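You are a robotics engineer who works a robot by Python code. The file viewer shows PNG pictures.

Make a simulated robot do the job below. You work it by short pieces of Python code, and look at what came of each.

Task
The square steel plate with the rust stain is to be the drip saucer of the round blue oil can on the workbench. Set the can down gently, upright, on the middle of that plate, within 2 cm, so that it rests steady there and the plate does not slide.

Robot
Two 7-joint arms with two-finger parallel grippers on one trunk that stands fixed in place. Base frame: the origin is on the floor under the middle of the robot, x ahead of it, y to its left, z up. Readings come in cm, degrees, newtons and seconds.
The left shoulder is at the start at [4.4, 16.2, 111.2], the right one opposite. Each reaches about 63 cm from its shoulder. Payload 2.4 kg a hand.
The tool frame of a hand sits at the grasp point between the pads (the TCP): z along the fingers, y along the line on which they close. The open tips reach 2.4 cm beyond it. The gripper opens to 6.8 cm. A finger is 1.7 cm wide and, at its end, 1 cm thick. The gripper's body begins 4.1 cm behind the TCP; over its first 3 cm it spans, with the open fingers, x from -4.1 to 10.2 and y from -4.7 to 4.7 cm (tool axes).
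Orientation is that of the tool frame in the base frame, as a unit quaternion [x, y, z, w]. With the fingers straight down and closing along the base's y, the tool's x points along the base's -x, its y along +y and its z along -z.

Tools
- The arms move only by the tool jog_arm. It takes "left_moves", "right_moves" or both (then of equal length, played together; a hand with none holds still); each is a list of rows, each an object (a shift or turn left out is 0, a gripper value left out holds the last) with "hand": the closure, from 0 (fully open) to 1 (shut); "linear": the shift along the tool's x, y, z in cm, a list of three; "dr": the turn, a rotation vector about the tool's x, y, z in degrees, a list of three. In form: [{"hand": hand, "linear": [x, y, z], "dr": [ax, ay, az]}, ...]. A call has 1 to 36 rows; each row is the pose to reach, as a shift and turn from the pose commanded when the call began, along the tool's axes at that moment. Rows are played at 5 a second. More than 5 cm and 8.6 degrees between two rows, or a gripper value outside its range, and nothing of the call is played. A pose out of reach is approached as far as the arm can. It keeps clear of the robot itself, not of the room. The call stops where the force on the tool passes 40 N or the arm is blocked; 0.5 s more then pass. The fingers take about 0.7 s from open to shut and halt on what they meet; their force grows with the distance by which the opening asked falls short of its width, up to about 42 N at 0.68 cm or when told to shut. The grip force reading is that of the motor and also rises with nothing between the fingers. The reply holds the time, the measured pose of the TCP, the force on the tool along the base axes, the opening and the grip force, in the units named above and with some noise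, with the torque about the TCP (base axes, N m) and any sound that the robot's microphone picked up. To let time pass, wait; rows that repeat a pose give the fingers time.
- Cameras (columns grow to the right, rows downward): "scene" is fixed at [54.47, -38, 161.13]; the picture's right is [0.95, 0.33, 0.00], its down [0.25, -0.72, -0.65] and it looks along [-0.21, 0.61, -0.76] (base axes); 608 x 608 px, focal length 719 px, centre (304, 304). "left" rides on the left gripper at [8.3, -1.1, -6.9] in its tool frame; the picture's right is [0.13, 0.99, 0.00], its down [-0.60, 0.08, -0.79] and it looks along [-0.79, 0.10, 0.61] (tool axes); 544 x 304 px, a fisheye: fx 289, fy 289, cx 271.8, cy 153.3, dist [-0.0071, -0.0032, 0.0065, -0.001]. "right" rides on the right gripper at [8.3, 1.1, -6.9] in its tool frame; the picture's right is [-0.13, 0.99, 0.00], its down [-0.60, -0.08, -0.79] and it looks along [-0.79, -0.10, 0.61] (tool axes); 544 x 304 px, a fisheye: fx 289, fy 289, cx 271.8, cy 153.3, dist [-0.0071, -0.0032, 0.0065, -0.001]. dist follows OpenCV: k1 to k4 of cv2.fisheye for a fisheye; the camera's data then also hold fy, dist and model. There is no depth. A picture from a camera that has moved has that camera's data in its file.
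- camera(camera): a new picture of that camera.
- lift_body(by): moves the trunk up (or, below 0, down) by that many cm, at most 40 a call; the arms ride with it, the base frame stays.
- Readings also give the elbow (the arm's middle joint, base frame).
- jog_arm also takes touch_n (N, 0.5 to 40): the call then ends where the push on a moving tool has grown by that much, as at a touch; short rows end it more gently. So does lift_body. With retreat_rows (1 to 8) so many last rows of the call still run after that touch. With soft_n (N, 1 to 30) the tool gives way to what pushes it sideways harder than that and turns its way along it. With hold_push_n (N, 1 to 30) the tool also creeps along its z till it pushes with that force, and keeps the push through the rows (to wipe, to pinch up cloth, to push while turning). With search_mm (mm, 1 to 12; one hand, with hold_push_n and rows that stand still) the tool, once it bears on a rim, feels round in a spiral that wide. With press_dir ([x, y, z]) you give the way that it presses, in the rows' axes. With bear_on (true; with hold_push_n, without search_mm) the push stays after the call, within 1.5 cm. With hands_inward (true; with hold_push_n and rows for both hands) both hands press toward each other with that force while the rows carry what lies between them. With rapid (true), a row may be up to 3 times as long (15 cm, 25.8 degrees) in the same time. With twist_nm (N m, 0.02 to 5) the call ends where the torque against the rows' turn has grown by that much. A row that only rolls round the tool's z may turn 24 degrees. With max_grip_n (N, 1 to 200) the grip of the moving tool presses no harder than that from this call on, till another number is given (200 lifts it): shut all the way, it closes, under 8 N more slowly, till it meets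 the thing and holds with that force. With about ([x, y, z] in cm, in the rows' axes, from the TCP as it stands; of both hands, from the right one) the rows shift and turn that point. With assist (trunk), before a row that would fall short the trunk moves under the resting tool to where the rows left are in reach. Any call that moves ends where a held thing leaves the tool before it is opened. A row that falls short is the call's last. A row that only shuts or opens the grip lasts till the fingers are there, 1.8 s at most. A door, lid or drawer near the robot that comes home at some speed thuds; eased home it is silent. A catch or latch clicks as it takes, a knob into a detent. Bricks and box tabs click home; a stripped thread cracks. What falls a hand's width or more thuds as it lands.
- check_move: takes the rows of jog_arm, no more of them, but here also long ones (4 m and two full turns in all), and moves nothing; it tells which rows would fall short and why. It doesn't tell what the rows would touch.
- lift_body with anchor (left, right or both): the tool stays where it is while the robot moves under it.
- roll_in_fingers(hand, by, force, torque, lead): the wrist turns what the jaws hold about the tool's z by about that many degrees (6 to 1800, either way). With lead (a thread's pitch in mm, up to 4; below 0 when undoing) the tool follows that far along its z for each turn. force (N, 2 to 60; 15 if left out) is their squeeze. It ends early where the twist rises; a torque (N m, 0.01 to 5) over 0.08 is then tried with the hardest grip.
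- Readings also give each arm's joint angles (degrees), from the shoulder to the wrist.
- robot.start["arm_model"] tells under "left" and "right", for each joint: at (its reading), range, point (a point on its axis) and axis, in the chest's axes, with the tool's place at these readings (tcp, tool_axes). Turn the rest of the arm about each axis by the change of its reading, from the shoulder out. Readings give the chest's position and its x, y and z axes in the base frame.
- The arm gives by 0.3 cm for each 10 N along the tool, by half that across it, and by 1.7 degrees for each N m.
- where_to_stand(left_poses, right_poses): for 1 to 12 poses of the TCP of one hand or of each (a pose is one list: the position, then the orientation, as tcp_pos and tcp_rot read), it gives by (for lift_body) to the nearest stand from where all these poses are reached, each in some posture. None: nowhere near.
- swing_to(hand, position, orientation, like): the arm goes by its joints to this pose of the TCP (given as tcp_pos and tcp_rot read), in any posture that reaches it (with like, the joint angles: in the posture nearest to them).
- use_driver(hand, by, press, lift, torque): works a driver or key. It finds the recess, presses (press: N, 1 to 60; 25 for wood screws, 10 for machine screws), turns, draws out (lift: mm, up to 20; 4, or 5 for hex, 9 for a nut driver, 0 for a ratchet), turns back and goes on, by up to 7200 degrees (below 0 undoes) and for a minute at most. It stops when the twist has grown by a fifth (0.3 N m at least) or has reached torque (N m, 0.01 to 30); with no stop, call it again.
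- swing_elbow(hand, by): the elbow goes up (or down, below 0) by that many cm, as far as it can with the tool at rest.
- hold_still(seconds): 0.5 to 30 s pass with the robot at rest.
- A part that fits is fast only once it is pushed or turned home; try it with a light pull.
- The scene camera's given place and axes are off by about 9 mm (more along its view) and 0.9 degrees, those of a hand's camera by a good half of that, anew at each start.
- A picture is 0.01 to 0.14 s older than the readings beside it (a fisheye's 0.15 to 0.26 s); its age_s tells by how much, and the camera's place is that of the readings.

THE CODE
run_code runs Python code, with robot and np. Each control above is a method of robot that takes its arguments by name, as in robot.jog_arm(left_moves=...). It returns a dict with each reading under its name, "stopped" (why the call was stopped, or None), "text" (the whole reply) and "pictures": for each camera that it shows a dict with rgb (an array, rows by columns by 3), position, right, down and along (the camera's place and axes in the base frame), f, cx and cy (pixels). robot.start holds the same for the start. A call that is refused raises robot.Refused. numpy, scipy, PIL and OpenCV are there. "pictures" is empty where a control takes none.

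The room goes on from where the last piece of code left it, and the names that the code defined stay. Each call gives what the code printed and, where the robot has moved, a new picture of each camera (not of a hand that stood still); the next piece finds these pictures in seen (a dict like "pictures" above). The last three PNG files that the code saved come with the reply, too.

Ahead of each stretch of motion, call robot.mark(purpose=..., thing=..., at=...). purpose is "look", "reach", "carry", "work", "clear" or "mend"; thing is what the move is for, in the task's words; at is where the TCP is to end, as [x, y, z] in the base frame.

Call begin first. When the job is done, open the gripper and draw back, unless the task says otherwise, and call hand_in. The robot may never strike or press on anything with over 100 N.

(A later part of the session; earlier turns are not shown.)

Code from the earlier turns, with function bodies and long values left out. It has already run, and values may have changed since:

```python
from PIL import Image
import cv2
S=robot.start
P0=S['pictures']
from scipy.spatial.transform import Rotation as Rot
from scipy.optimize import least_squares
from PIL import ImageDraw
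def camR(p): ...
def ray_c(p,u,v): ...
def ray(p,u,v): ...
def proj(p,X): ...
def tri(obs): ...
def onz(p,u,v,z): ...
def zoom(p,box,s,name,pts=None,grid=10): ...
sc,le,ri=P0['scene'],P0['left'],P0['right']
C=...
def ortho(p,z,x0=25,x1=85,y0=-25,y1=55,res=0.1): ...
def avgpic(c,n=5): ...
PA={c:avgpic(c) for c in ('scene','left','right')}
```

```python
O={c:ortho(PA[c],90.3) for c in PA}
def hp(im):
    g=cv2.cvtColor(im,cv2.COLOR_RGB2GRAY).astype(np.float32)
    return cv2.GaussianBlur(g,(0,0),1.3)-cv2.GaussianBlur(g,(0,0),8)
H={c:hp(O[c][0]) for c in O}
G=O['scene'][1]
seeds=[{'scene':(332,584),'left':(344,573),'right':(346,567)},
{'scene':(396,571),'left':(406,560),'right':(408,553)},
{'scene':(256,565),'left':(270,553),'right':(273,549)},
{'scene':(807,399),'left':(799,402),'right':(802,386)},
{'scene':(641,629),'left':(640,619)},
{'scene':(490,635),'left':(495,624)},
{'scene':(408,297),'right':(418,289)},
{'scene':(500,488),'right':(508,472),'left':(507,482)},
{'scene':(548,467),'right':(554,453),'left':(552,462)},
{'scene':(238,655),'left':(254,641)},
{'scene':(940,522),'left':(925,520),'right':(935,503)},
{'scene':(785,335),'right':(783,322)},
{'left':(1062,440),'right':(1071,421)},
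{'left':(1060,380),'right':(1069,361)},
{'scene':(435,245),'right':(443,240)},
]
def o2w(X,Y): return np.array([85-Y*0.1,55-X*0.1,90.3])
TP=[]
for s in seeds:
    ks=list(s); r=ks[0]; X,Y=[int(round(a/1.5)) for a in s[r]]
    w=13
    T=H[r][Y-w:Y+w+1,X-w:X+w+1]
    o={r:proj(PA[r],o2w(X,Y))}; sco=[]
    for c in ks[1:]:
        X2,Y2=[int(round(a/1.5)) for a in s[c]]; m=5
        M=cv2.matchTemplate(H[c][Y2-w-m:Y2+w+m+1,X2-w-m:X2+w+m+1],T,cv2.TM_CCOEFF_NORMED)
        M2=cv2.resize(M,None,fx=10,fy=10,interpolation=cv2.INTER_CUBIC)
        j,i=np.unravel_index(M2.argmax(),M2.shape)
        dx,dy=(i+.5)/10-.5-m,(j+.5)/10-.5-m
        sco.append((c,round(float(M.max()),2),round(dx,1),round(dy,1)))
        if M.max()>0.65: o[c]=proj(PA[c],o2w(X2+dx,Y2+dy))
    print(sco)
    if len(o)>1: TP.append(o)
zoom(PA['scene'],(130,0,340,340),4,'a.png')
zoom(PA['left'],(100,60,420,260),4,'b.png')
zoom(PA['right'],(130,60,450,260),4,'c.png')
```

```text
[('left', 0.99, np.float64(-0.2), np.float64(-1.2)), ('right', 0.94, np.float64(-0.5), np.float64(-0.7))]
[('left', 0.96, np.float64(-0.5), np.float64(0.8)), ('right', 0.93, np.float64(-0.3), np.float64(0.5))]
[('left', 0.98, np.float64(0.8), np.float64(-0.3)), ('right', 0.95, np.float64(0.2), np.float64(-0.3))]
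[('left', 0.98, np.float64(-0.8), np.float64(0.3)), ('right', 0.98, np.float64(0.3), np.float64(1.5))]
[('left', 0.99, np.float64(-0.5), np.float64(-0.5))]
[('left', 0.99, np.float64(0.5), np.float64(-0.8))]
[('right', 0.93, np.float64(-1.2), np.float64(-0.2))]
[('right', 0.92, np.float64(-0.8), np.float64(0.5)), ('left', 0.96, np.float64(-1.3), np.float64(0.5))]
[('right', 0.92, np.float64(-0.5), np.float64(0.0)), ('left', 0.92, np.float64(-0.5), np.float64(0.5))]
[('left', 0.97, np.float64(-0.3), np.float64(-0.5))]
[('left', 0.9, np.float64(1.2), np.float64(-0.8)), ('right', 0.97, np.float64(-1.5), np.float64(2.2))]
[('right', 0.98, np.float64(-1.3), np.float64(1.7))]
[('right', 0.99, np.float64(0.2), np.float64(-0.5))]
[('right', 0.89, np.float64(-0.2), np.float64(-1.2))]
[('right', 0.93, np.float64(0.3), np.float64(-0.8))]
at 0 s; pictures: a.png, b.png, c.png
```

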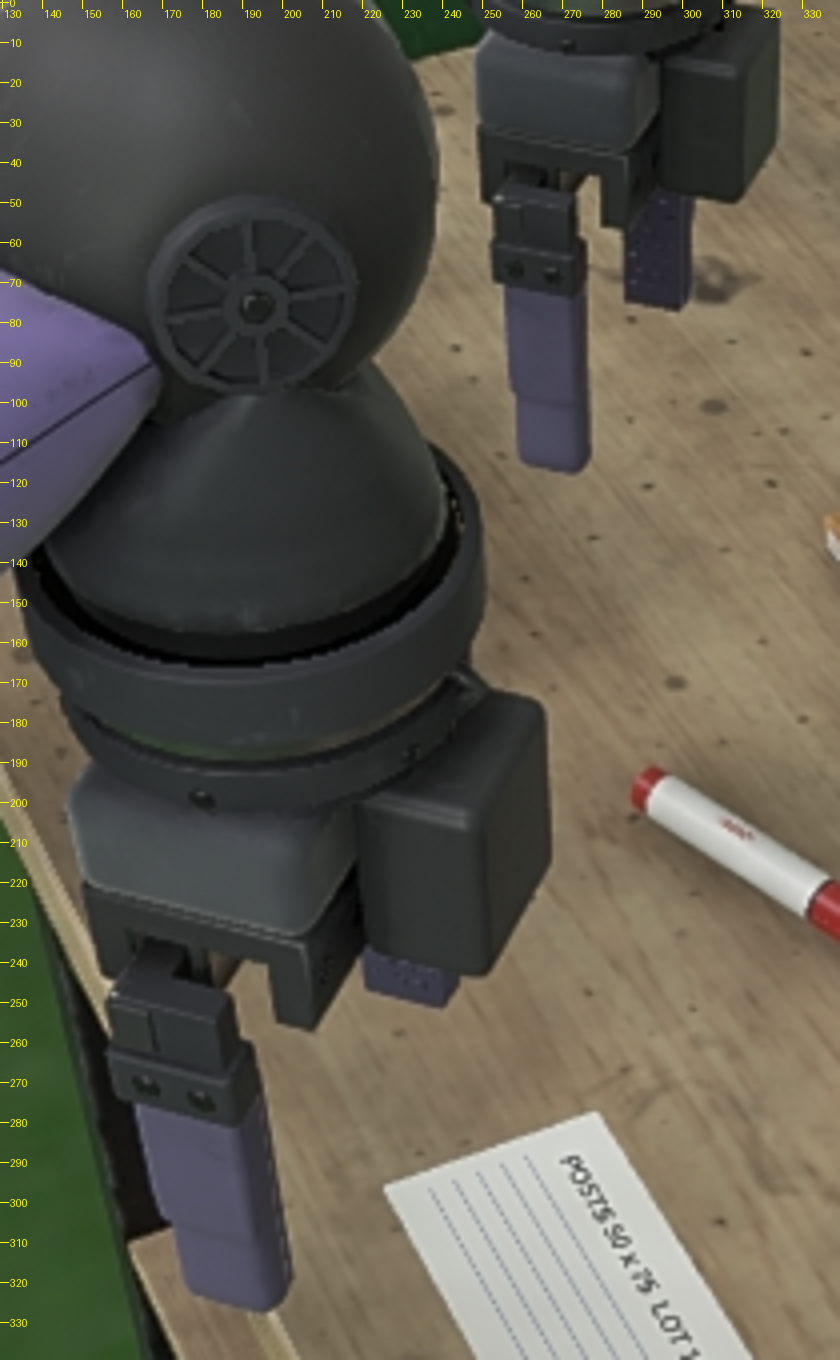

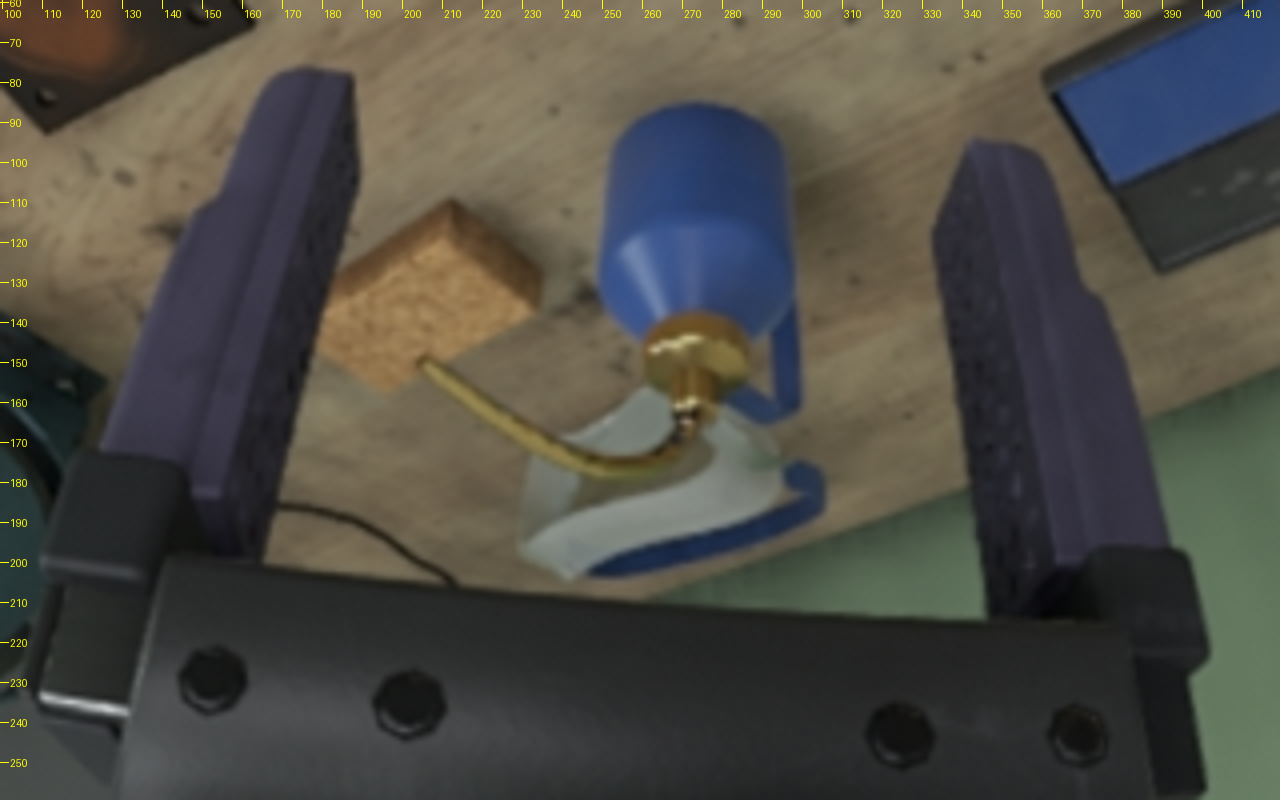

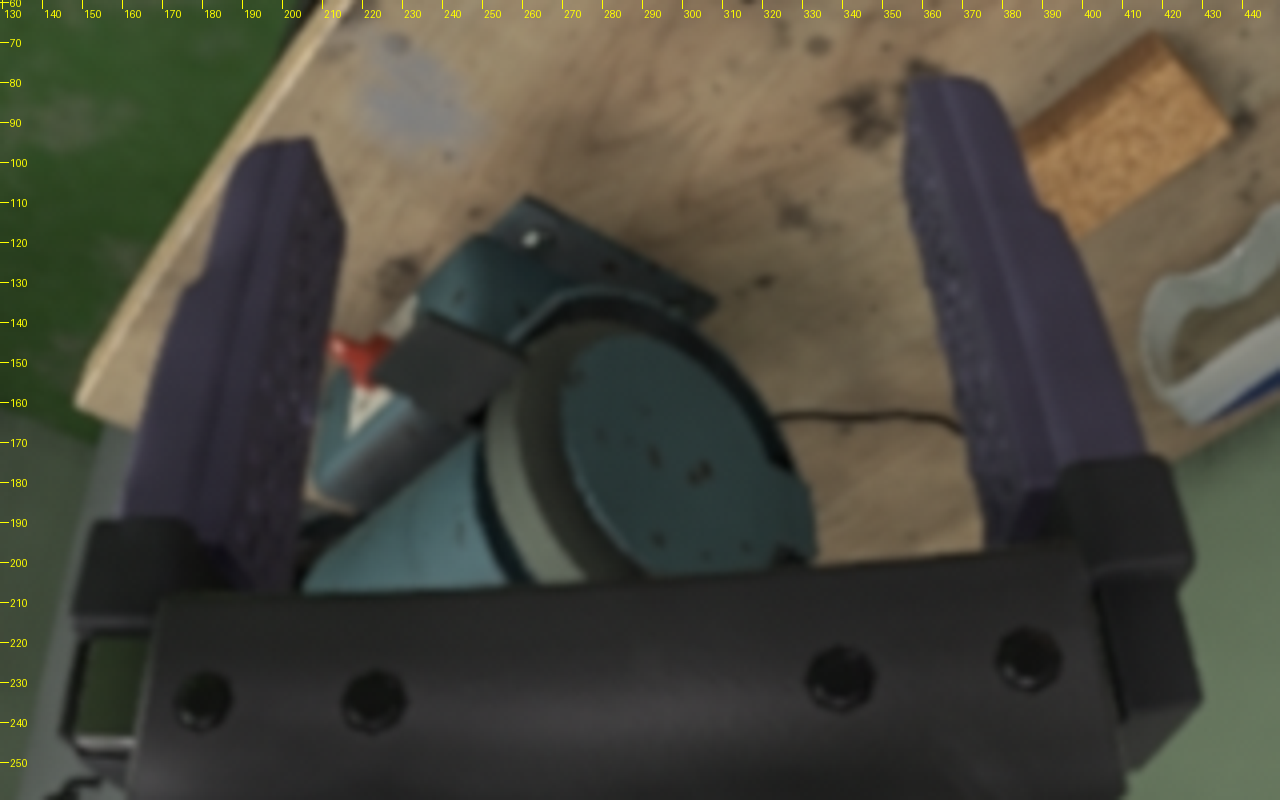

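```python
cams=['scene','left','right']
def adj(p,d):
    q=dict(p); R=camR(p); q['position']=np.array(p['position'])+R@d[:3]
    R2=R@Rot.from_rotvec(np.radians(d[3:6])).as_matrix()
    q['right'],q['down'],q['along']=R2.T
    return q
T0={h:(np.array(S[h+'_tcp_pos']),Rot.from_quat(S[h+'_tcp_rot']).as_matrix()) for h in ('left','right')}
FT=[('scene','left',(1,1),(285.8,75.3)),('scene','left',(-1,1),(300,77.3)),
('scene','right',(1,1),(220.8,247.3)),('scene','right',(-1,1),(240.3,251.3)),
('left','left',(1,-1),(187.5,78.3)),('left','left',(-1,-1),(189.5,105.8)),('left','left',(1,1),(342.5,94.5)),('left','left',(-1,1),(332.8,118.3)),
('right','right',(1,-1),(207.3,94.3)),('right','right',(-1,-1),(216,116.5)),('right','right',(1,1),(357,79)),('right','right',(-1,1),(355.3,104.5))]
FREE={'spout':{'scene':(407.3,217.8),'left':(204.8,149.6),'right':(497.5,80.5)},
      'captop':{'scene':(488.2,231.3),'left':(273.6,151.8),'right':(495.8,92.3)}}
def unpack(x):
    D={c:x[6*i:6*i+6] for i,c in enumerate(cams)}
    zt,px,py,pa,ps,pt,fw,fz=x[18:26]
    tp=x[26:26+2*len(TP)].reshape(-1,2); fr=x[26+2*len(TP):].reshape(-1,3)
    return D,zt,px,py,pa,ps,pt,fw,fz,tp,fr
def plate_c(px,py,pa,ps,z):
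    return {k:np.array([px+ps/2**.5*np.cos(np.radians(pa-90*i)),py+ps/2**.5*np.sin(np.radians(pa-90*i)),z]) for i,k in enumerate('ABCD')}
def res(x):
    D,zt,px,py,pa,ps,pt,fw,fz,tp,fr=unpack(x); Q={c:adj(PA[c],D[c]) for c in cams}; r=[]
    r+=list(D['scene']/np.array([.5,.5,.9,.52,.52,.52]))
    for c in ('left','right'): r+=list(D[c]/np.array([.3,.3,.45,.3,.3,.3]))
    for o,t in zip(TP,tp):
        for c,uv in o.items(): r+=list((proj(Q[c],[t[0],t[1],zt])-uv)/0.35)
    pc=plate_c(px,py,pa,ps,zt+pt)
    for k,o in C.items():
        for c,uv in o.items(): r+=list((proj(Q[c],pc[k])-uv)/0.6)
    for o,X in zip(FREE.values(),fr):
        for c,uv in o.items(): r+=list((proj(Q[c],X)-uv)/0.9)
    for c,h,(sx,sy),uv in FT:
        X=T0[h][0]+T0[h][1]@np.array([sx*fw,sy*3.4,fz])
        r+=list((proj(Q[c],X)-uv)/(1.3 if c=='scene' else 2.0))
    r+=[(pt-.35)/.1,(fw-.75)/.15,(fz-2.4)/.1]
    return np.array(r)
x0=np.r_[np.zeros(18),90.3,47,.7,164,13,.35,.75,2.4,np.concatenate([onz(PA[list(o)[0]],*list(o.values())[0],90.3)[:2] for o in TP]),
  np.concatenate([tri([(PA[c],uv) for c,uv in o.items()])[0] for o in FREE.values()])]
sol=least_squares(res,x0,loss='soft_l1',f_scale=1.5)
D,zt,px,py,pa,ps,pt,fw,fz,tp,fr=unpack(sol.x)
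np.set_printoptions(precision=2,suppress=True,linewidth=150)
sd=np.sqrt(np.diag(np.linalg.inv(sol.jac.T@sol.jac)))
print(D,sol.x[18:26],sd[18:26],fr,sd[-6:]); print(sol.fun)
Q={c:adj(PA[c],D[c]) for c in cams}
```

```text
{'scene': array([ 0.33,  0.38,  0.8 , -0.27,  0.47, -0.16]), 'left': array([ 0.25,  0.21, -0.61, -0.25, -0.07, -0.54]), 'right': array([-0.51,  0.2 , -0.86,  0.01, -0.19,  0.16])} [ 89.95  47.63   0.35 164.8   12.95   0.45   0.79   2.45] [0.21 0.13 0.1  0.24 0.07 0.06 0.04 0.1 ] [[ 47.34  19.06 108.09]
 [ 55.89  27.65 100.94]] [0.12 0.11 0.16 0.17 0.16 0.21]
[ 0.65  0.76  0.88 -0.52  0.9  -0.31  0.83  0.7  -1.35 -0.83 -0.23 -1.79 -1.71  0.66 -1.92  0.02 -0.62  0.54  0.12  0.12  0.22 -0.33 -0.2   0.14
  0.09  0.17  0.38 -0.12 -0.36 -0.09  0.19  0.29  0.33 -0.27 -0.17 -0.04 -0.26 -0.25 -0.46  0.6   0.08  0.33  0.   -0.27 -0.27  0.12 -0.08 -0.28
 -0.21  0.17 -0.04 -0.03 -0.03  0.1  -0.15  0.19  0.35  0.01 -0.06  0.24 -0.25  0.02 -0.2   0.13  0.23  0.27  0.08 -0.15 -0.11 -0.1   0.37 -0.04
  0.47 -1.03 -0.56  0.03 -0.08  0.01  0.05  0.19 -0.31  0.31  0.17 -0.18 -0.08  0.2   0.03 -0.14 -0.18  0.1   0.21  0.48 -0.03  0.52 -0.87  0.27
  0.02  0.27  1.11  0.62  0.86 -0.71  0.18  0.29 -0.   -0.23 -0.7  -0.35  0.77 -0.43 -0.35 -0.75  0.14 -0.65  0.5  -0.01 -0.38 -0.07  0.43 -0.44
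 -0.12  0.43  0.06  0.24  0.48  0.04 -0.05 -1.21 -0.35 -0.63 -0.36 -0.13 -0.57  0.59  0.83  0.18  0.91 -0.54 -0.71  0.07 -0.66  0.1   0.08 -0.2
  0.27  0.5  -0.16  0.25 -0.46  0.28  0.96  0.27  0.5 ]
at 0 s; pictures: none, as the robot has not moved
```

```python
def z2p(box,s,pts): return [(box[0]+X/s-.5,box[1]+Y/s-.5) for X,Y in pts]
bs,bl,br=(395,180),(190,75),(430,25)
# bottom rim
bot={'scene':z2p(bs,7,[(335,790),(370,860),(450,915),(570,941),(670,922),(730,878)]),
'left':z2p(bl,8,[(510,170),(560,115),(670,85),(770,108),(840,170)]),
'right':z2p(br,9,[(199,300),(235,215),(300,150),(380,120),(440,133)])}
B=np.array([onz(Q[c],u,v,zt+0.1) for c in bot for u,v in bot[c]])
s=least_squares(lambda x:np.hypot(B[:,0]-x[0],B[:,1]-x[1])-x[2],[56,27.6,3.6]);print('base',s.x,s.fun)
cx,cy,Rb=s.x
def axd(c,uv):
    o,d=ray(Q[c],*uv); n=np.array([-d[1],d[0]]);n/=np.linalg.norm(n)
    t=((np.array([cx,cy])-o[:2])@d[:2])/(d[:2]@d[:2])
    return round(float(n@(o[:2]-[cx,cy])),2), round(float(o[2]+t*d[2]),2)
print('body',[axd('scene',p) for p in z2p(bs,7,[(360,630),(785,735)])],[axd('left',p) for p in z2p(bl,8,[(488,300),(866,300)])],[axd('right',p) for p in z2p(br,9,[(275,455),(540,240)])])
print('cap',[axd('scene',p) for p in z2p(bs,7,[(531,375),(772,405)])],[axd('left',p) for p in z2p(bl,8,[(565,590),(782,590)])],[axd('right',p) for p in z2p(br,9,[(497,635)])])
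# points in the spout/handle plane
az=np.arctan2(fr[0][1]-cy,fr[0][0]-cx); e=np.array([np.cos(az),np.sin(az),0]); n=np.array([-e[1],e[0],0]); print('az',np.degrees(az))
def inpl(c,uv,off=0):
    o,d=ray(Q[c],*uv); t=((np.array([cx,cy,0])+off*n-o)@n)/(d@n); X=o+t*d
    return round(float((X-[cx,cy,0])@e),2),round(float(X[2]-zt),2)
print('spout',[inpl('scene',p) for p in z2p(bs,7,[(90,268),(200,222),(350,170),(470,148),(560,155),(630,195),(675,260)])])
print('spout',[inpl('left',p) for p in z2p(bl,8,[(122,600),(250,700),(400,785),(500,815),(600,800),(650,740)])])
print('lever',[inpl('scene',p) for p in z2p(bs,7,[(730,275),(800,230),(880,210),(950,220)])])
print('handle',[inpl('scene',p) for p in z2p(bs,7,[(770,345),(890,308),(930,345),(865,570),(830,620)])])
print('handle',[inpl('left',p) for p in z2p(bl,8,[(750,665),(820,712),(855,690),(845,540)])])
def circ(r,z,n=40,c=None):
    c=(cx,cy) if c is None else c
    a=np.linspace(0,2*np.pi,n,endpoint=False); return np.stack([c[0]+r*np.cos(a),c[1]+r*np.sin(a),np.full(n,z)],1)
M=np.vstack([circ(Rb,zt),circ(Rb,zt+6.3),circ(1.9,zt+9.6,24),circ(1.9,zt+11,24),circ(.8,zt+12.7,12)])
zoom(Q['scene'],(395,180,555,330),7,'a.png',proj(Q['scene'],M))
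zoom(Q['left'],(190,75,320,210),8,'b.png',proj(Q['left'],M))
zoom(Q['right'],(430,25,544,130),9,'c.png',proj(Q['right'],M))
```

```text
base [55.98 27.7   3.73] [ 0.11  0.11  0.   -0.06 -0.02  0.07  0.05  0.05 -0.01 -0.08 -0.03  0.03 -0.16 -0.11  0.02  0.04]
body [(3.88, 93.14), (-3.85, 93.28)] [(-3.87, 93.0), (3.89, 92.92)] [(-3.82, 93.03), (3.77, 93.23)]
cap [(2.05, 100.06), (-1.94, 100.71)] [(-2.03, 100.27), (1.98, 100.23)] [(-1.99, 99.9)]
az -134.98256210894831
spout [(12.27, 18.16), (10.34, 18.33), (7.63, 18.33), (5.33, 17.89), (3.44, 17.02), (1.74, 15.51), (0.36, 13.53)]
spout [(12.18, 18.11), (9.71, 18.32), (6.64, 18.08), (4.42, 17.44), (2.0, 15.89), (0.68, 13.95)]
lever [(-0.98, 12.65), (-2.28, 13.15), (-3.99, 12.92), (-5.74, 12.01)]
handle [(-2.4, 10.45), (-4.99, 10.25), (-6.28, 8.84), (-6.57, 2.97), (-6.1, 1.84)]
handle [(-2.38, 10.51), (-4.78, 10.25), (-6.14, 8.92), (-6.05, 4.98)]
at 0 s; pictures: a.png, b.png, c.png
```

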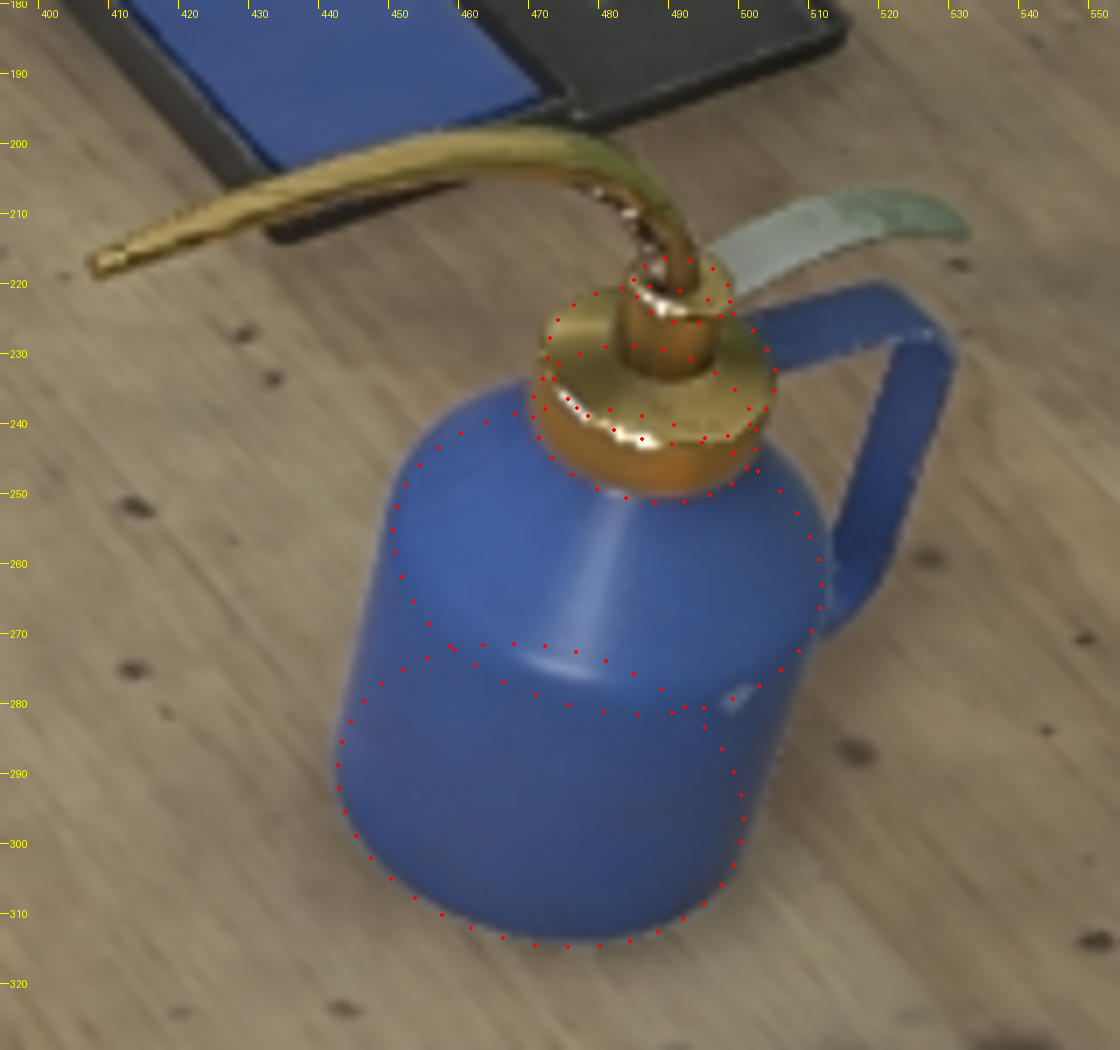

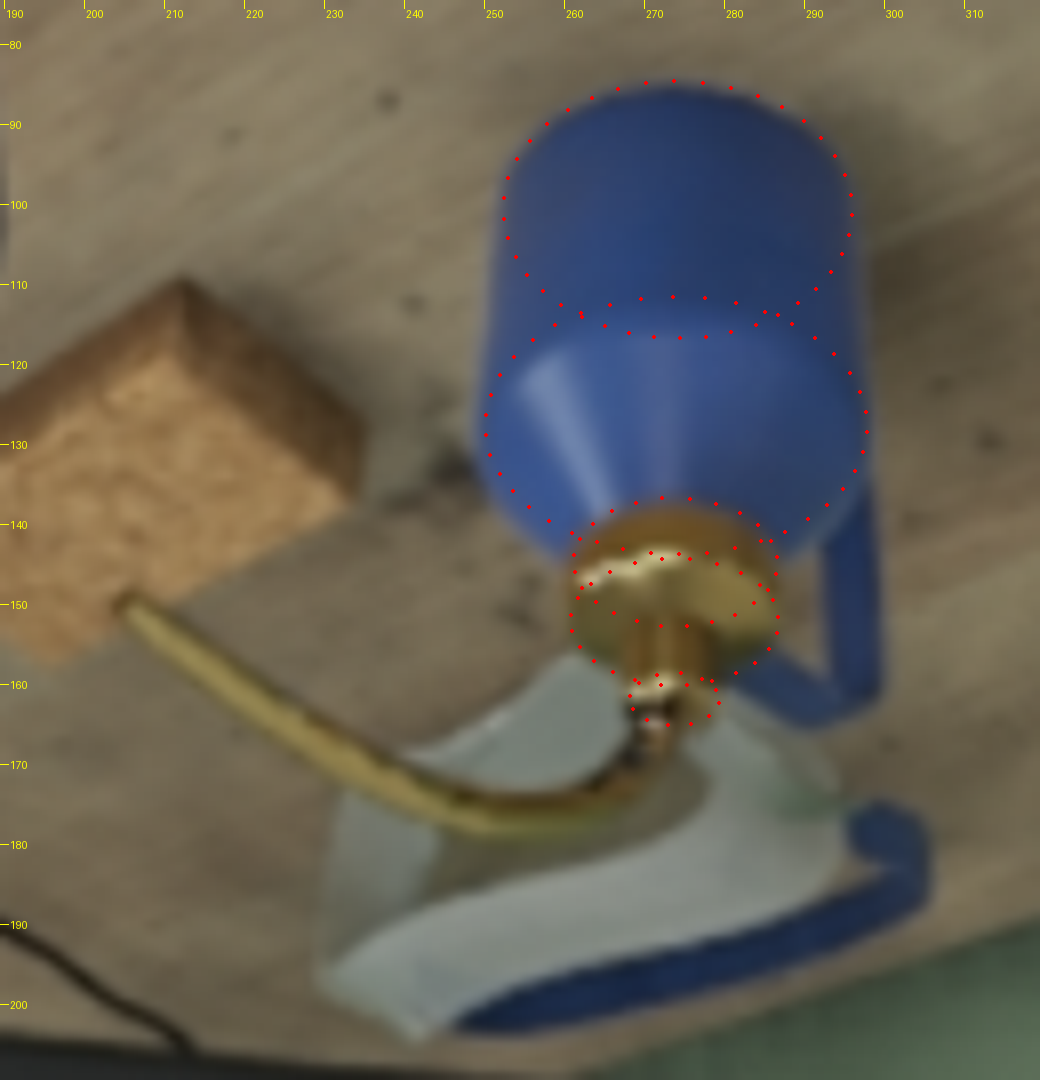

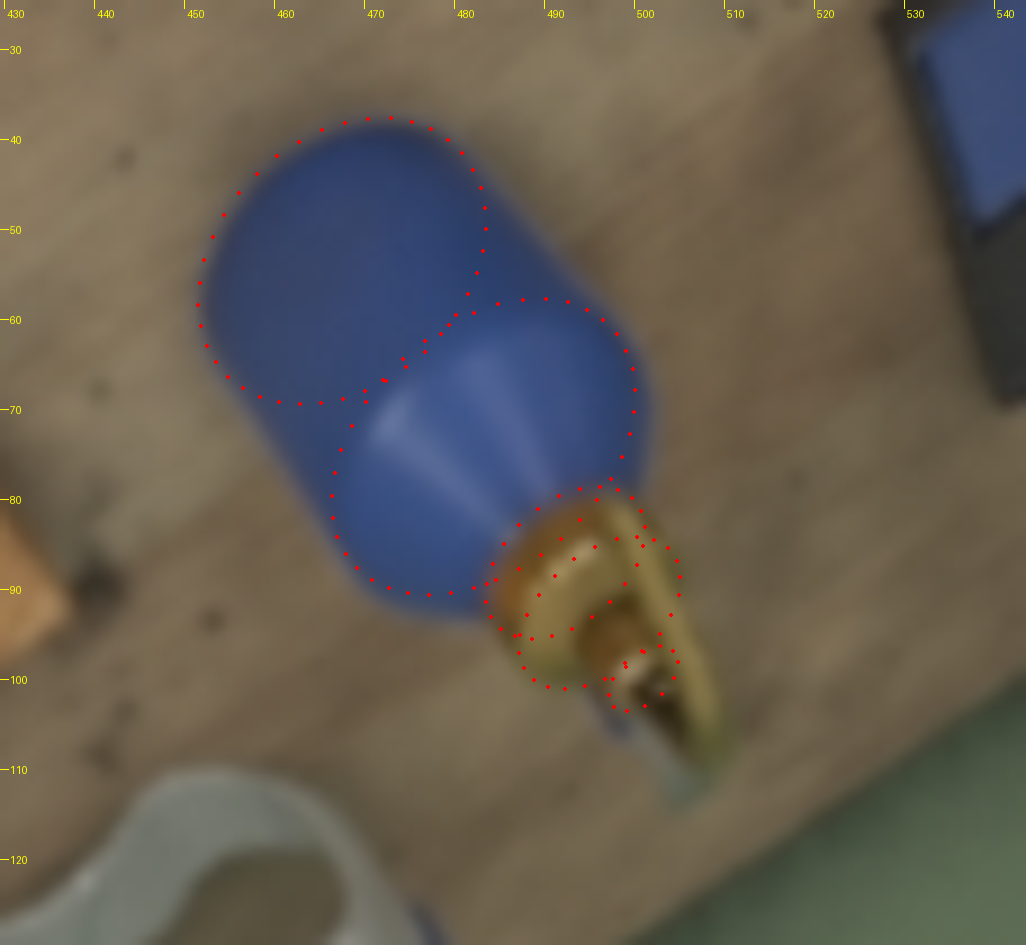

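```python
from scipy.spatial.transform import Slerp
# handle strap width
for p in z2p(bs,7,[(800,297),(820,362)]): print('strap',(onz(Q['scene'],*p,zt+10.4)-[cx,cy,0])@n)
def Rtool(psi,phi):
    ps_,ph=np.radians(psi),np.radians(phi)
    z=np.array([np.cos(ph)*np.cos(ps_),np.cos(ph)*np.sin(ps_),-np.sin(ph)]); y=np.array([-np.sin(ps_),np.cos(ps_),0])
    return np.stack([np.cross(y,z),y,z],1)
def rows(p0,R0,poses,hand=None):
    out=[]
    for i,(p,R) in enumerate(poses):
        r={'linear':[float(a) for a in R0.T@(p-p0)],'dr':[float(a) for a in np.degrees(Rot.from_matrix(R0.T@R).as_rotvec())]}
        if hand is not None: r['hand']=float(hand[i] if np.ndim(hand) else hand)
        out.append(r)
    return out
PSI,PHI,OFF=8,20,1.25
Rg=Rtool(PSI,PHI); capc=np.array([cx,cy,zt+10.5]); pg=capc-OFF*Rg[:,2]; ppre=pg-7*Rg[:,2]
sp=np.array([(12.3,18.15),(11.3,18.25),(10.34,18.33),(9,18.33),(7.63,18.3),(6.5,18.1),(5.33,17.85),(4.4,17.45),(3.44,17.0),(1.74,15.5),(0.36,13.5)])
SP=np.array([[cx,cy,zt]+r*e+[0,0,h] for r,h in sp])
print(pg,ppre);print((SP-pg)@Rg)
p0,R0=T0['left']
def bez(P,t):
    P=[np.array(a,float) for a in P]
    while len(P)>1: P=[(1-t)*a+t*b for a,b in zip(P[:-1],P[1:])]
    return P[0]
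ease=lambda t:(1-np.cos(np.pi*t))/2
N=18; sl=Slerp([0,1],Rot.from_matrix([R0,Rg]))
path1=[(bez([p0,p0+[3,1.5,-6],ppre-8*Rg[:,2],ppre],ease(i/N)),sl(ease(min(1,i/(N-2)))).as_matrix()) for i in range(1,N+1)]
def boxd(P,lo,hi): return np.linalg.norm(np.maximum(np.maximum(np.array(lo)-P,P-np.array(hi)),0),axis=1).min()
for p,R in path1:
    L=(SP-p)@R
    print(p, round(min(boxd(L,[-4.1,-4.7,-20],[10.2,4.7,-4.1]),boxd(L,[-.9,-4.7,-4.1],[.9,4.7,2.4])),1), round((p+R@[10.2,0,-4.1])[2]-zt,1))
pl=np.array([px,py,zt+pt+10.5])
for psi2 in (8,-5,-15):
    Rp=Rtool(psi2,PHI); pp=pl-OFF*Rp[:,2]
    r=robot.check_move(left_moves=rows(p0,R0,path1+[(pg,Rg),(pg+[0,0,5],Rg),(pp+[0,0,5],Rp),(pp,Rp),(pp-10*Rp[:,2],Rp)]))
    print(psi2,r['text'])
```

```text
strap -0.7901061372031299
strap 0.6742491763594238
[ 54.81  27.53 100.88] [ 48.3   26.62 103.27]
[[ -3.83  -7.41 -10.6 ]
 [ -4.2   -6.8   -9.88]
 [ -4.53  -6.23  -9.19]
 [ -4.9   -5.42  -8.18]
 [ -5.25  -4.59  -7.14]
 [ -5.37  -3.91  -6.23]
 [ -5.45  -3.21  -5.26]
 [ -5.33  -2.65  -4.43]
 [ -5.17  -2.07  -3.55]
 [ -4.22  -1.05  -1.77]
 [ -2.72  -0.22  -0.05]]
[ 31.61  23.94 119.18] 17.1 33.2
[ 31.82  24.04 118.77] 16.7 32.4
[ 32.19  24.19 118.1 ] 15.9 31.2
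[ 32.73  24.38 117.17] 14.8 29.4
[ 33.45  24.6  116.01] 13.5 27.3
[ 34.38  24.82 114.67] 12.0 24.8
[ 35.5   25.03 113.18] 10.3 22.0
[ 36.8   25.24 111.63] 8.5 19.2
[ 38.25  25.43 110.07] 6.7 16.4
[ 39.81  25.62 108.59] 5.2 13.7
[ 41.4   25.79 107.25] 4.1 11.4
[ 42.96  25.96 106.09] 3.8 9.4
[ 44.43  26.13 105.14] 3.7 7.8
[ 45.74  26.28 104.41] 3.8 6.6
[ 46.82  26.42 103.88] 3.4 5.8
[ 47.63  26.52 103.53] 2.9 5.4
[ 48.13  26.59 103.34] 2.5 5.2
[ 48.3   26.62 103.27] 2.4 5.1
8 every row is in reach
-5 every row is in reach
-15 every row is in reach
at 0 s; pictures: scene
```

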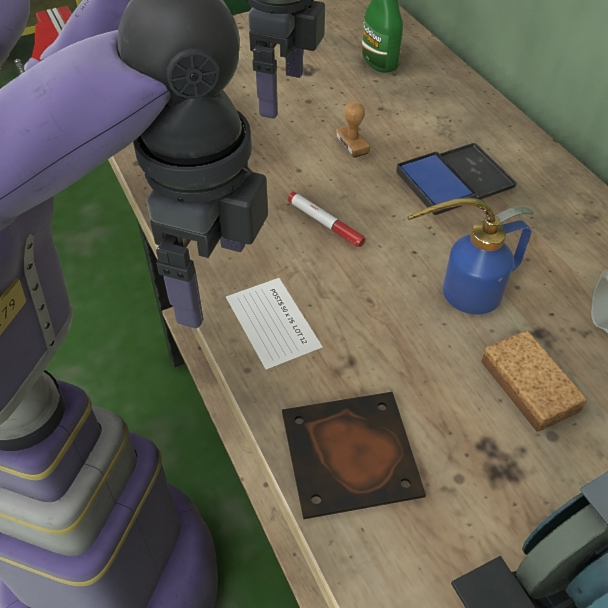

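```python
robot.mark(purpose="reach",thing="round blue oil can",at=[round(float(a),1) for a in pg])
r=robot.jog_arm(left_moves=rows(p0,R0,path1,0.0))
print(r['text'])
pc_,Rc_=path1[-1]
```

```text
t: 4.9
left_tcp_pos: [48.14, 26.42, 103.22]
left_tcp_rot: [-0.055, 0.819, 0.039, 0.57]
left_wrist_force: [-0.1, 0.6, -0.2]
left_ft_torque: [-0.02, 0.0, -0.02]
left_gripper_width: 6.8
left_grip_force: 0.1
left_joint angles: [118.0, 68.3, -121.8, 116.0, -162.3, 51.0, -88.9]
left_elbow: [15.03, 37.85, 114.04]
right_tcp_pos: [37.2, -6.46, 123.57]
right_tcp_rot: [0.0, 1.0, -0.001, -0.001]
right_wrist_force: [-0.6, 0.6, -0.7]
right_ft_torque: [0.01, -0.03, -0.02]
right_gripper_width: 6.81
right_grip_force: 0.1
right_joint angles: [146.5, 7.7, -113.2, 45.8, -43.5, 115.0, -141.8]
right_elbow: [20.52, -17.0, 129.16]
left joints allow a turn about the tool's z of: [90.0, -330.0]
trunk travel left (down, up): [-32.7, 52.3]
chest position: [2.95, 0.16, 111.34]
chest axes: [[0.9946, -0.0002, -0.1035], [0.0, 1.0, -0.0015], [0.1035, 0.0015, 0.9946]]
at 5 s; pictures: scene, left
```

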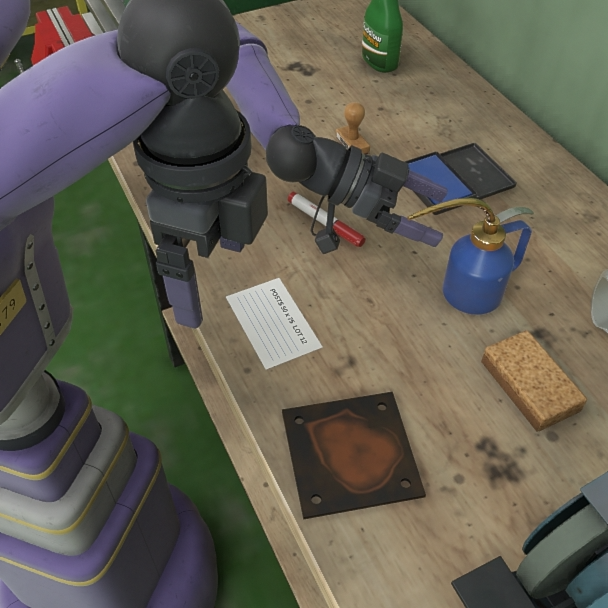

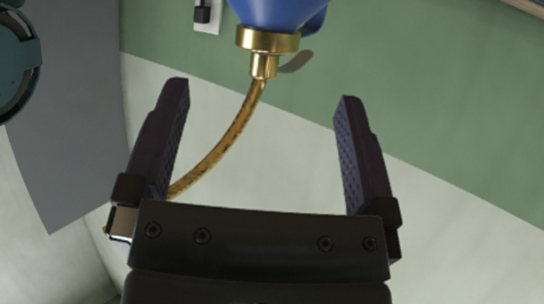

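```python
L1=adj(avgpic('left',3),D['left']); S1=adj(avgpic('scene',3),D['scene'])
M=np.vstack([circ(2.0,zt+9.75,24),circ(2.0,zt+11,24),circ(.8,zt+12.7,12),SP])
pm=np.array(r['left_tcp_pos']);Rm=Rot.from_quat(r['left_tcp_rot']).as_matrix()
print(np.degrees(Rot.from_matrix(Rg.T@Rm).as_rotvec()),pm-ppre)
def tips(p,R,w=3.4): return np.array([p+R@[sx*.79,sy*w,2.45] for sx in(1,-1) for sy in (1,-1)])
zoom(L1,(150,0,380,210),5,'a.png',proj(L1,np.vstack([M,tips(pm,Rm)])))
zoom(S1,(300,130,550,320),5,'b.png',proj(S1,np.vstack([M,tips(pm,Rm)])))
```

```text
[0.23 0.32 0.16] [-0.16 -0.2  -0.05]
at 5 s; pictures: a.png, b.png
```

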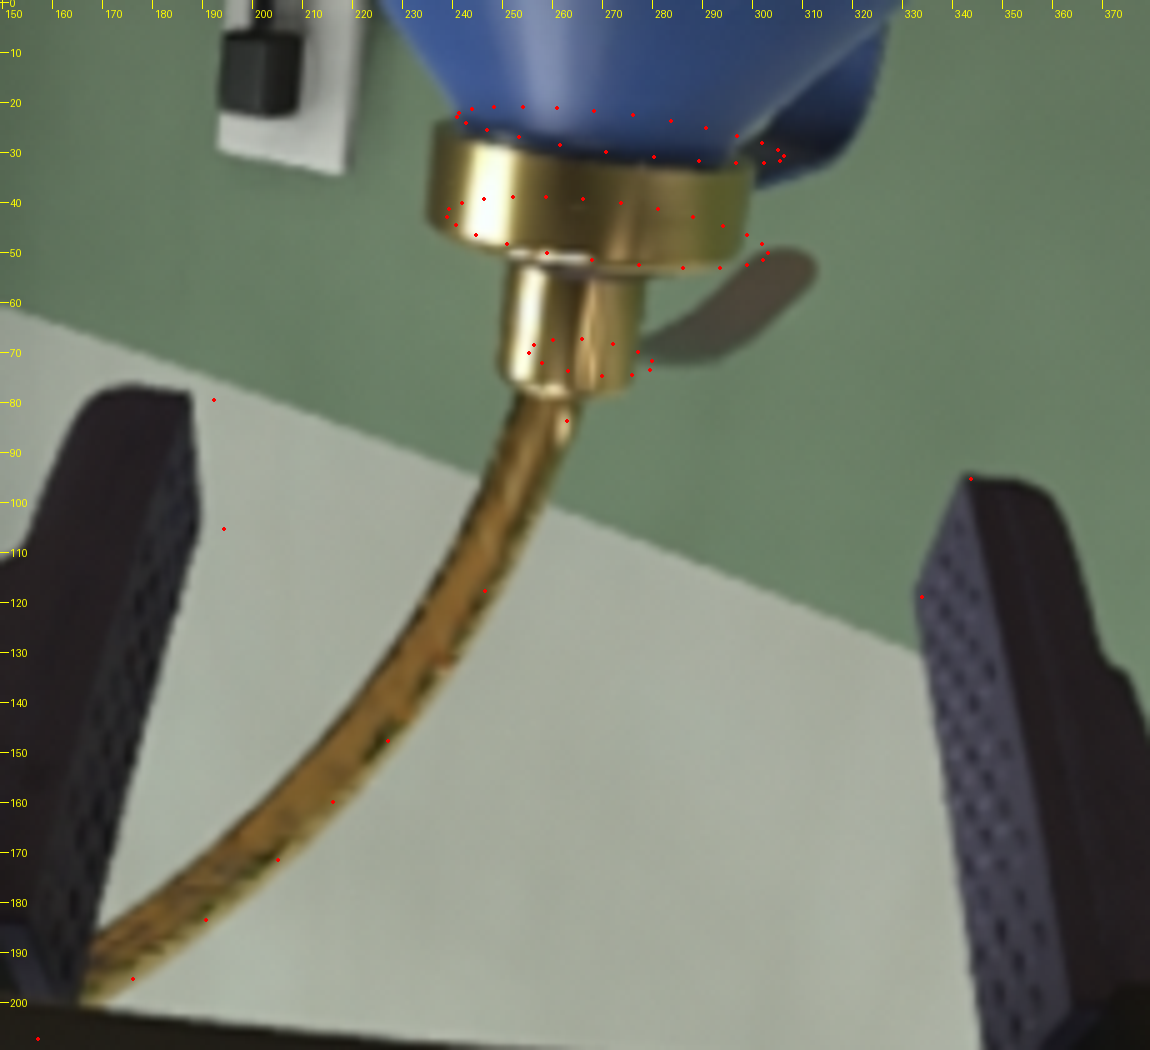

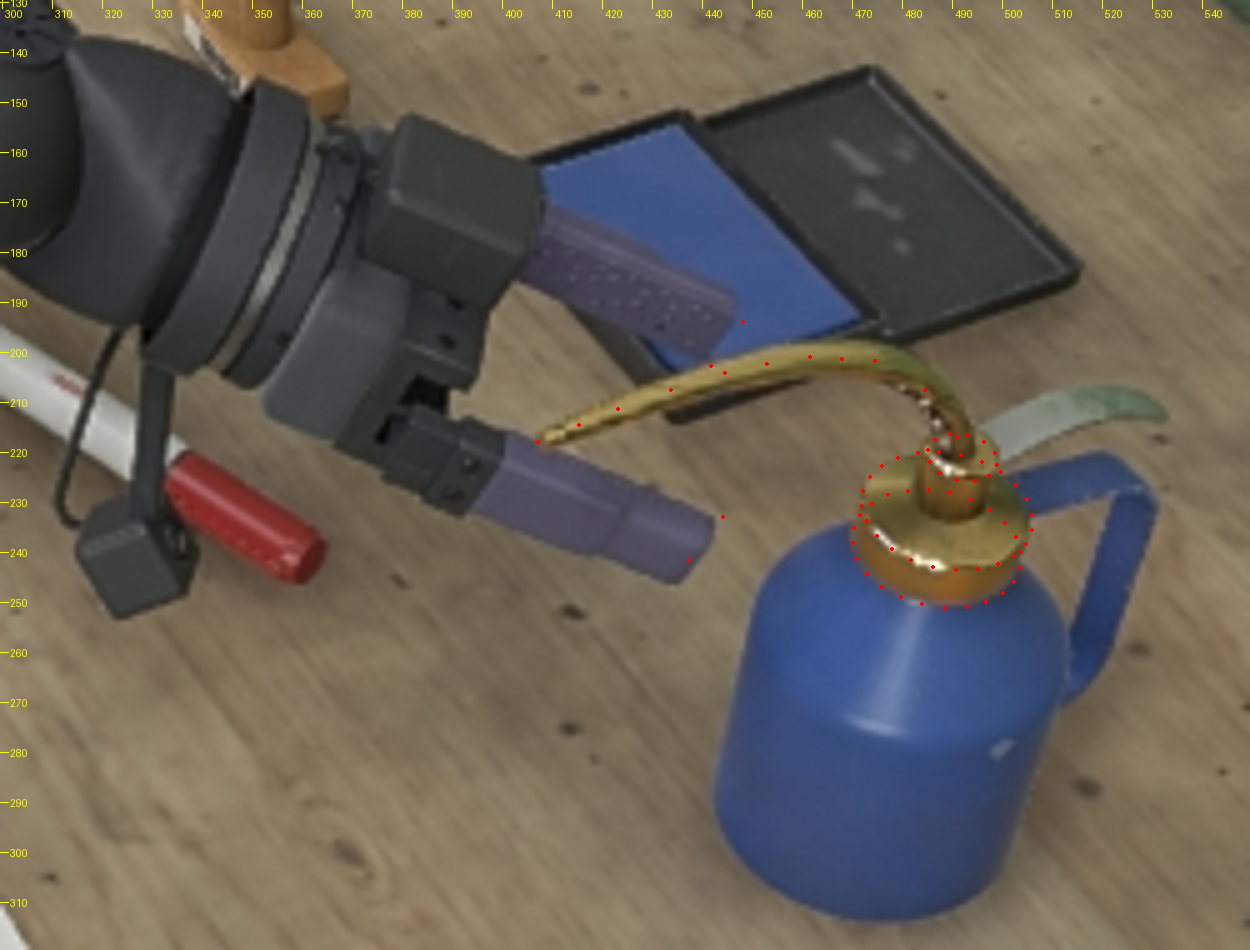

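```python
for i in range(3):
    q=robot.camera(camera='left'); p=q['pictures']['left']
    print({k:q[k] for k in q if k.startswith('left_tcp')},p['position'],p['along'],p['right'])
print(q['text'])
print('cam in tool start',(PA['left']['position']-p0)@R0,(R0.T@camR(PA['left'])).T.round(4).tolist())
print('cam in tool now',(p['position']-pm)@Rm,(Rm.T@camR(p)).T.round(4).tolist())
print(seen['left']['position'],r['pictures'].get('left',{}).get('position'))
print(proj(Q['left'],tips(p0,R0)),proj(L1,tips(pm,Rm)))
```

```text
{} [39.06 24.08 97.68] [0.82 0.21 0.53] [-0.18  0.98 -0.12]
{} [39.06 24.08 97.68] [0.82 0.21 0.53] [-0.18  0.98 -0.12]
{} [39.06 24.08 97.68] [0.82 0.21 0.53] [-0.18  0.98 -0.12]
taken
cam in tool start [ 8.36 -0.96 -6.82] [[0.1294, 0.9916, -0.0002], [-0.6051, 0.0788, -0.7923], [-0.7855, 0.1027, 0.6102]]
cam in tool now [ 8.43 -1.1  -6.81] [[0.1282, 0.9918, -0.001], [-0.6027, 0.0771, -0.7943], [-0.7876, 0.1024, 0.6075]]
[39.06 24.08 97.68] None
[[341.08  94.65]
 [189.16  78.69]
 [331.48 118.48]
 [191.32 104.7 ]] [[343.62  95.31]
 [192.31  79.44]
 [333.9  118.9 ]
 [194.29 105.29]]
at 5 s; pictures: none, as the robot has not moved
```

```python
pg2=pg+Rg@np.array([0,0.05,0.1])
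N=8
path2=[(pc_+(pg2-pc_)*ease(i/N),Rg) for i in range(1,N+1)]
r=robot.jog_arm(left_moves=rows(pc_,Rc_,path2,0.0))
print(r['text'])
pc_,Rc_=path2[-1]
L1=adj(avgpic('left',3),D['left']); S1=adj(avgpic('scene',3),D['scene'])
pm=np.array(r['left_tcp_pos']);Rm=Rot.from_quat(r['left_tcp_rot']).as_matrix()
print(pg2,np.degrees(Rot.from_matrix(Rg.T@Rm).as_rotvec()),pm-pg2)
zoom(L1,(150,30,380,240),5,'a.png',proj(L1,np.vstack([M,tips(pm,Rm),tips(pm,Rm,2.0)])))
zoom(S1,(340,150,550,320),6,'b.png',proj(S1,np.vstack([tips(pm,Rm),tips(pm,Rm,2.0)])))
```

```text
t: 6.7
left_tcp_pos: [54.59, 27.43, 100.87]
left_tcp_rot: [-0.055, 0.818, 0.038, 0.571]
left_wrist_force: [-0.1, -1.5, 0.2]
left_ft_torque: [-0.03, 0.03, 0.03]
left_gripper_width: 6.8
left_grip_force: 0.1
left_joint angles: [108.9, 55.6, -119.3, 92.3, -163.9, 39.0, -85.0]
left_elbow: [19.65, 34.28, 113.55]
right_tcp_pos: [37.21, -6.46, 123.58]
right_tcp_rot: [0.0, 1.0, -0.001, -0.001]
right_wrist_force: [0.7, 0.1, -0.5]
right_ft_torque: [-0.02, 0.0, 0.0]
right_gripper_width: 6.81
right_grip_force: 0.1
right_joint angles: [146.6, 7.8, -113.2, 46.0, -43.5, 115.0, -141.7]
right_elbow: [20.25, -17.31, 129.49]
left joints allow a turn about the tool's z of: [90.0, -320.0]
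trunk travel left (down, up): [-32.7, 52.3]
chest position: [3.06, 0.05, 111.37]
chest axes: [[0.9946, -0.0002, -0.104], [0.0, 1.0, -0.0014], [0.104, 0.0014, 0.9946]]
[ 54.9   27.6  100.84] [0.32 0.17 0.08] [-0.31 -0.17  0.03]
at 7 s; pictures: scene, left, a.png, b.png
```

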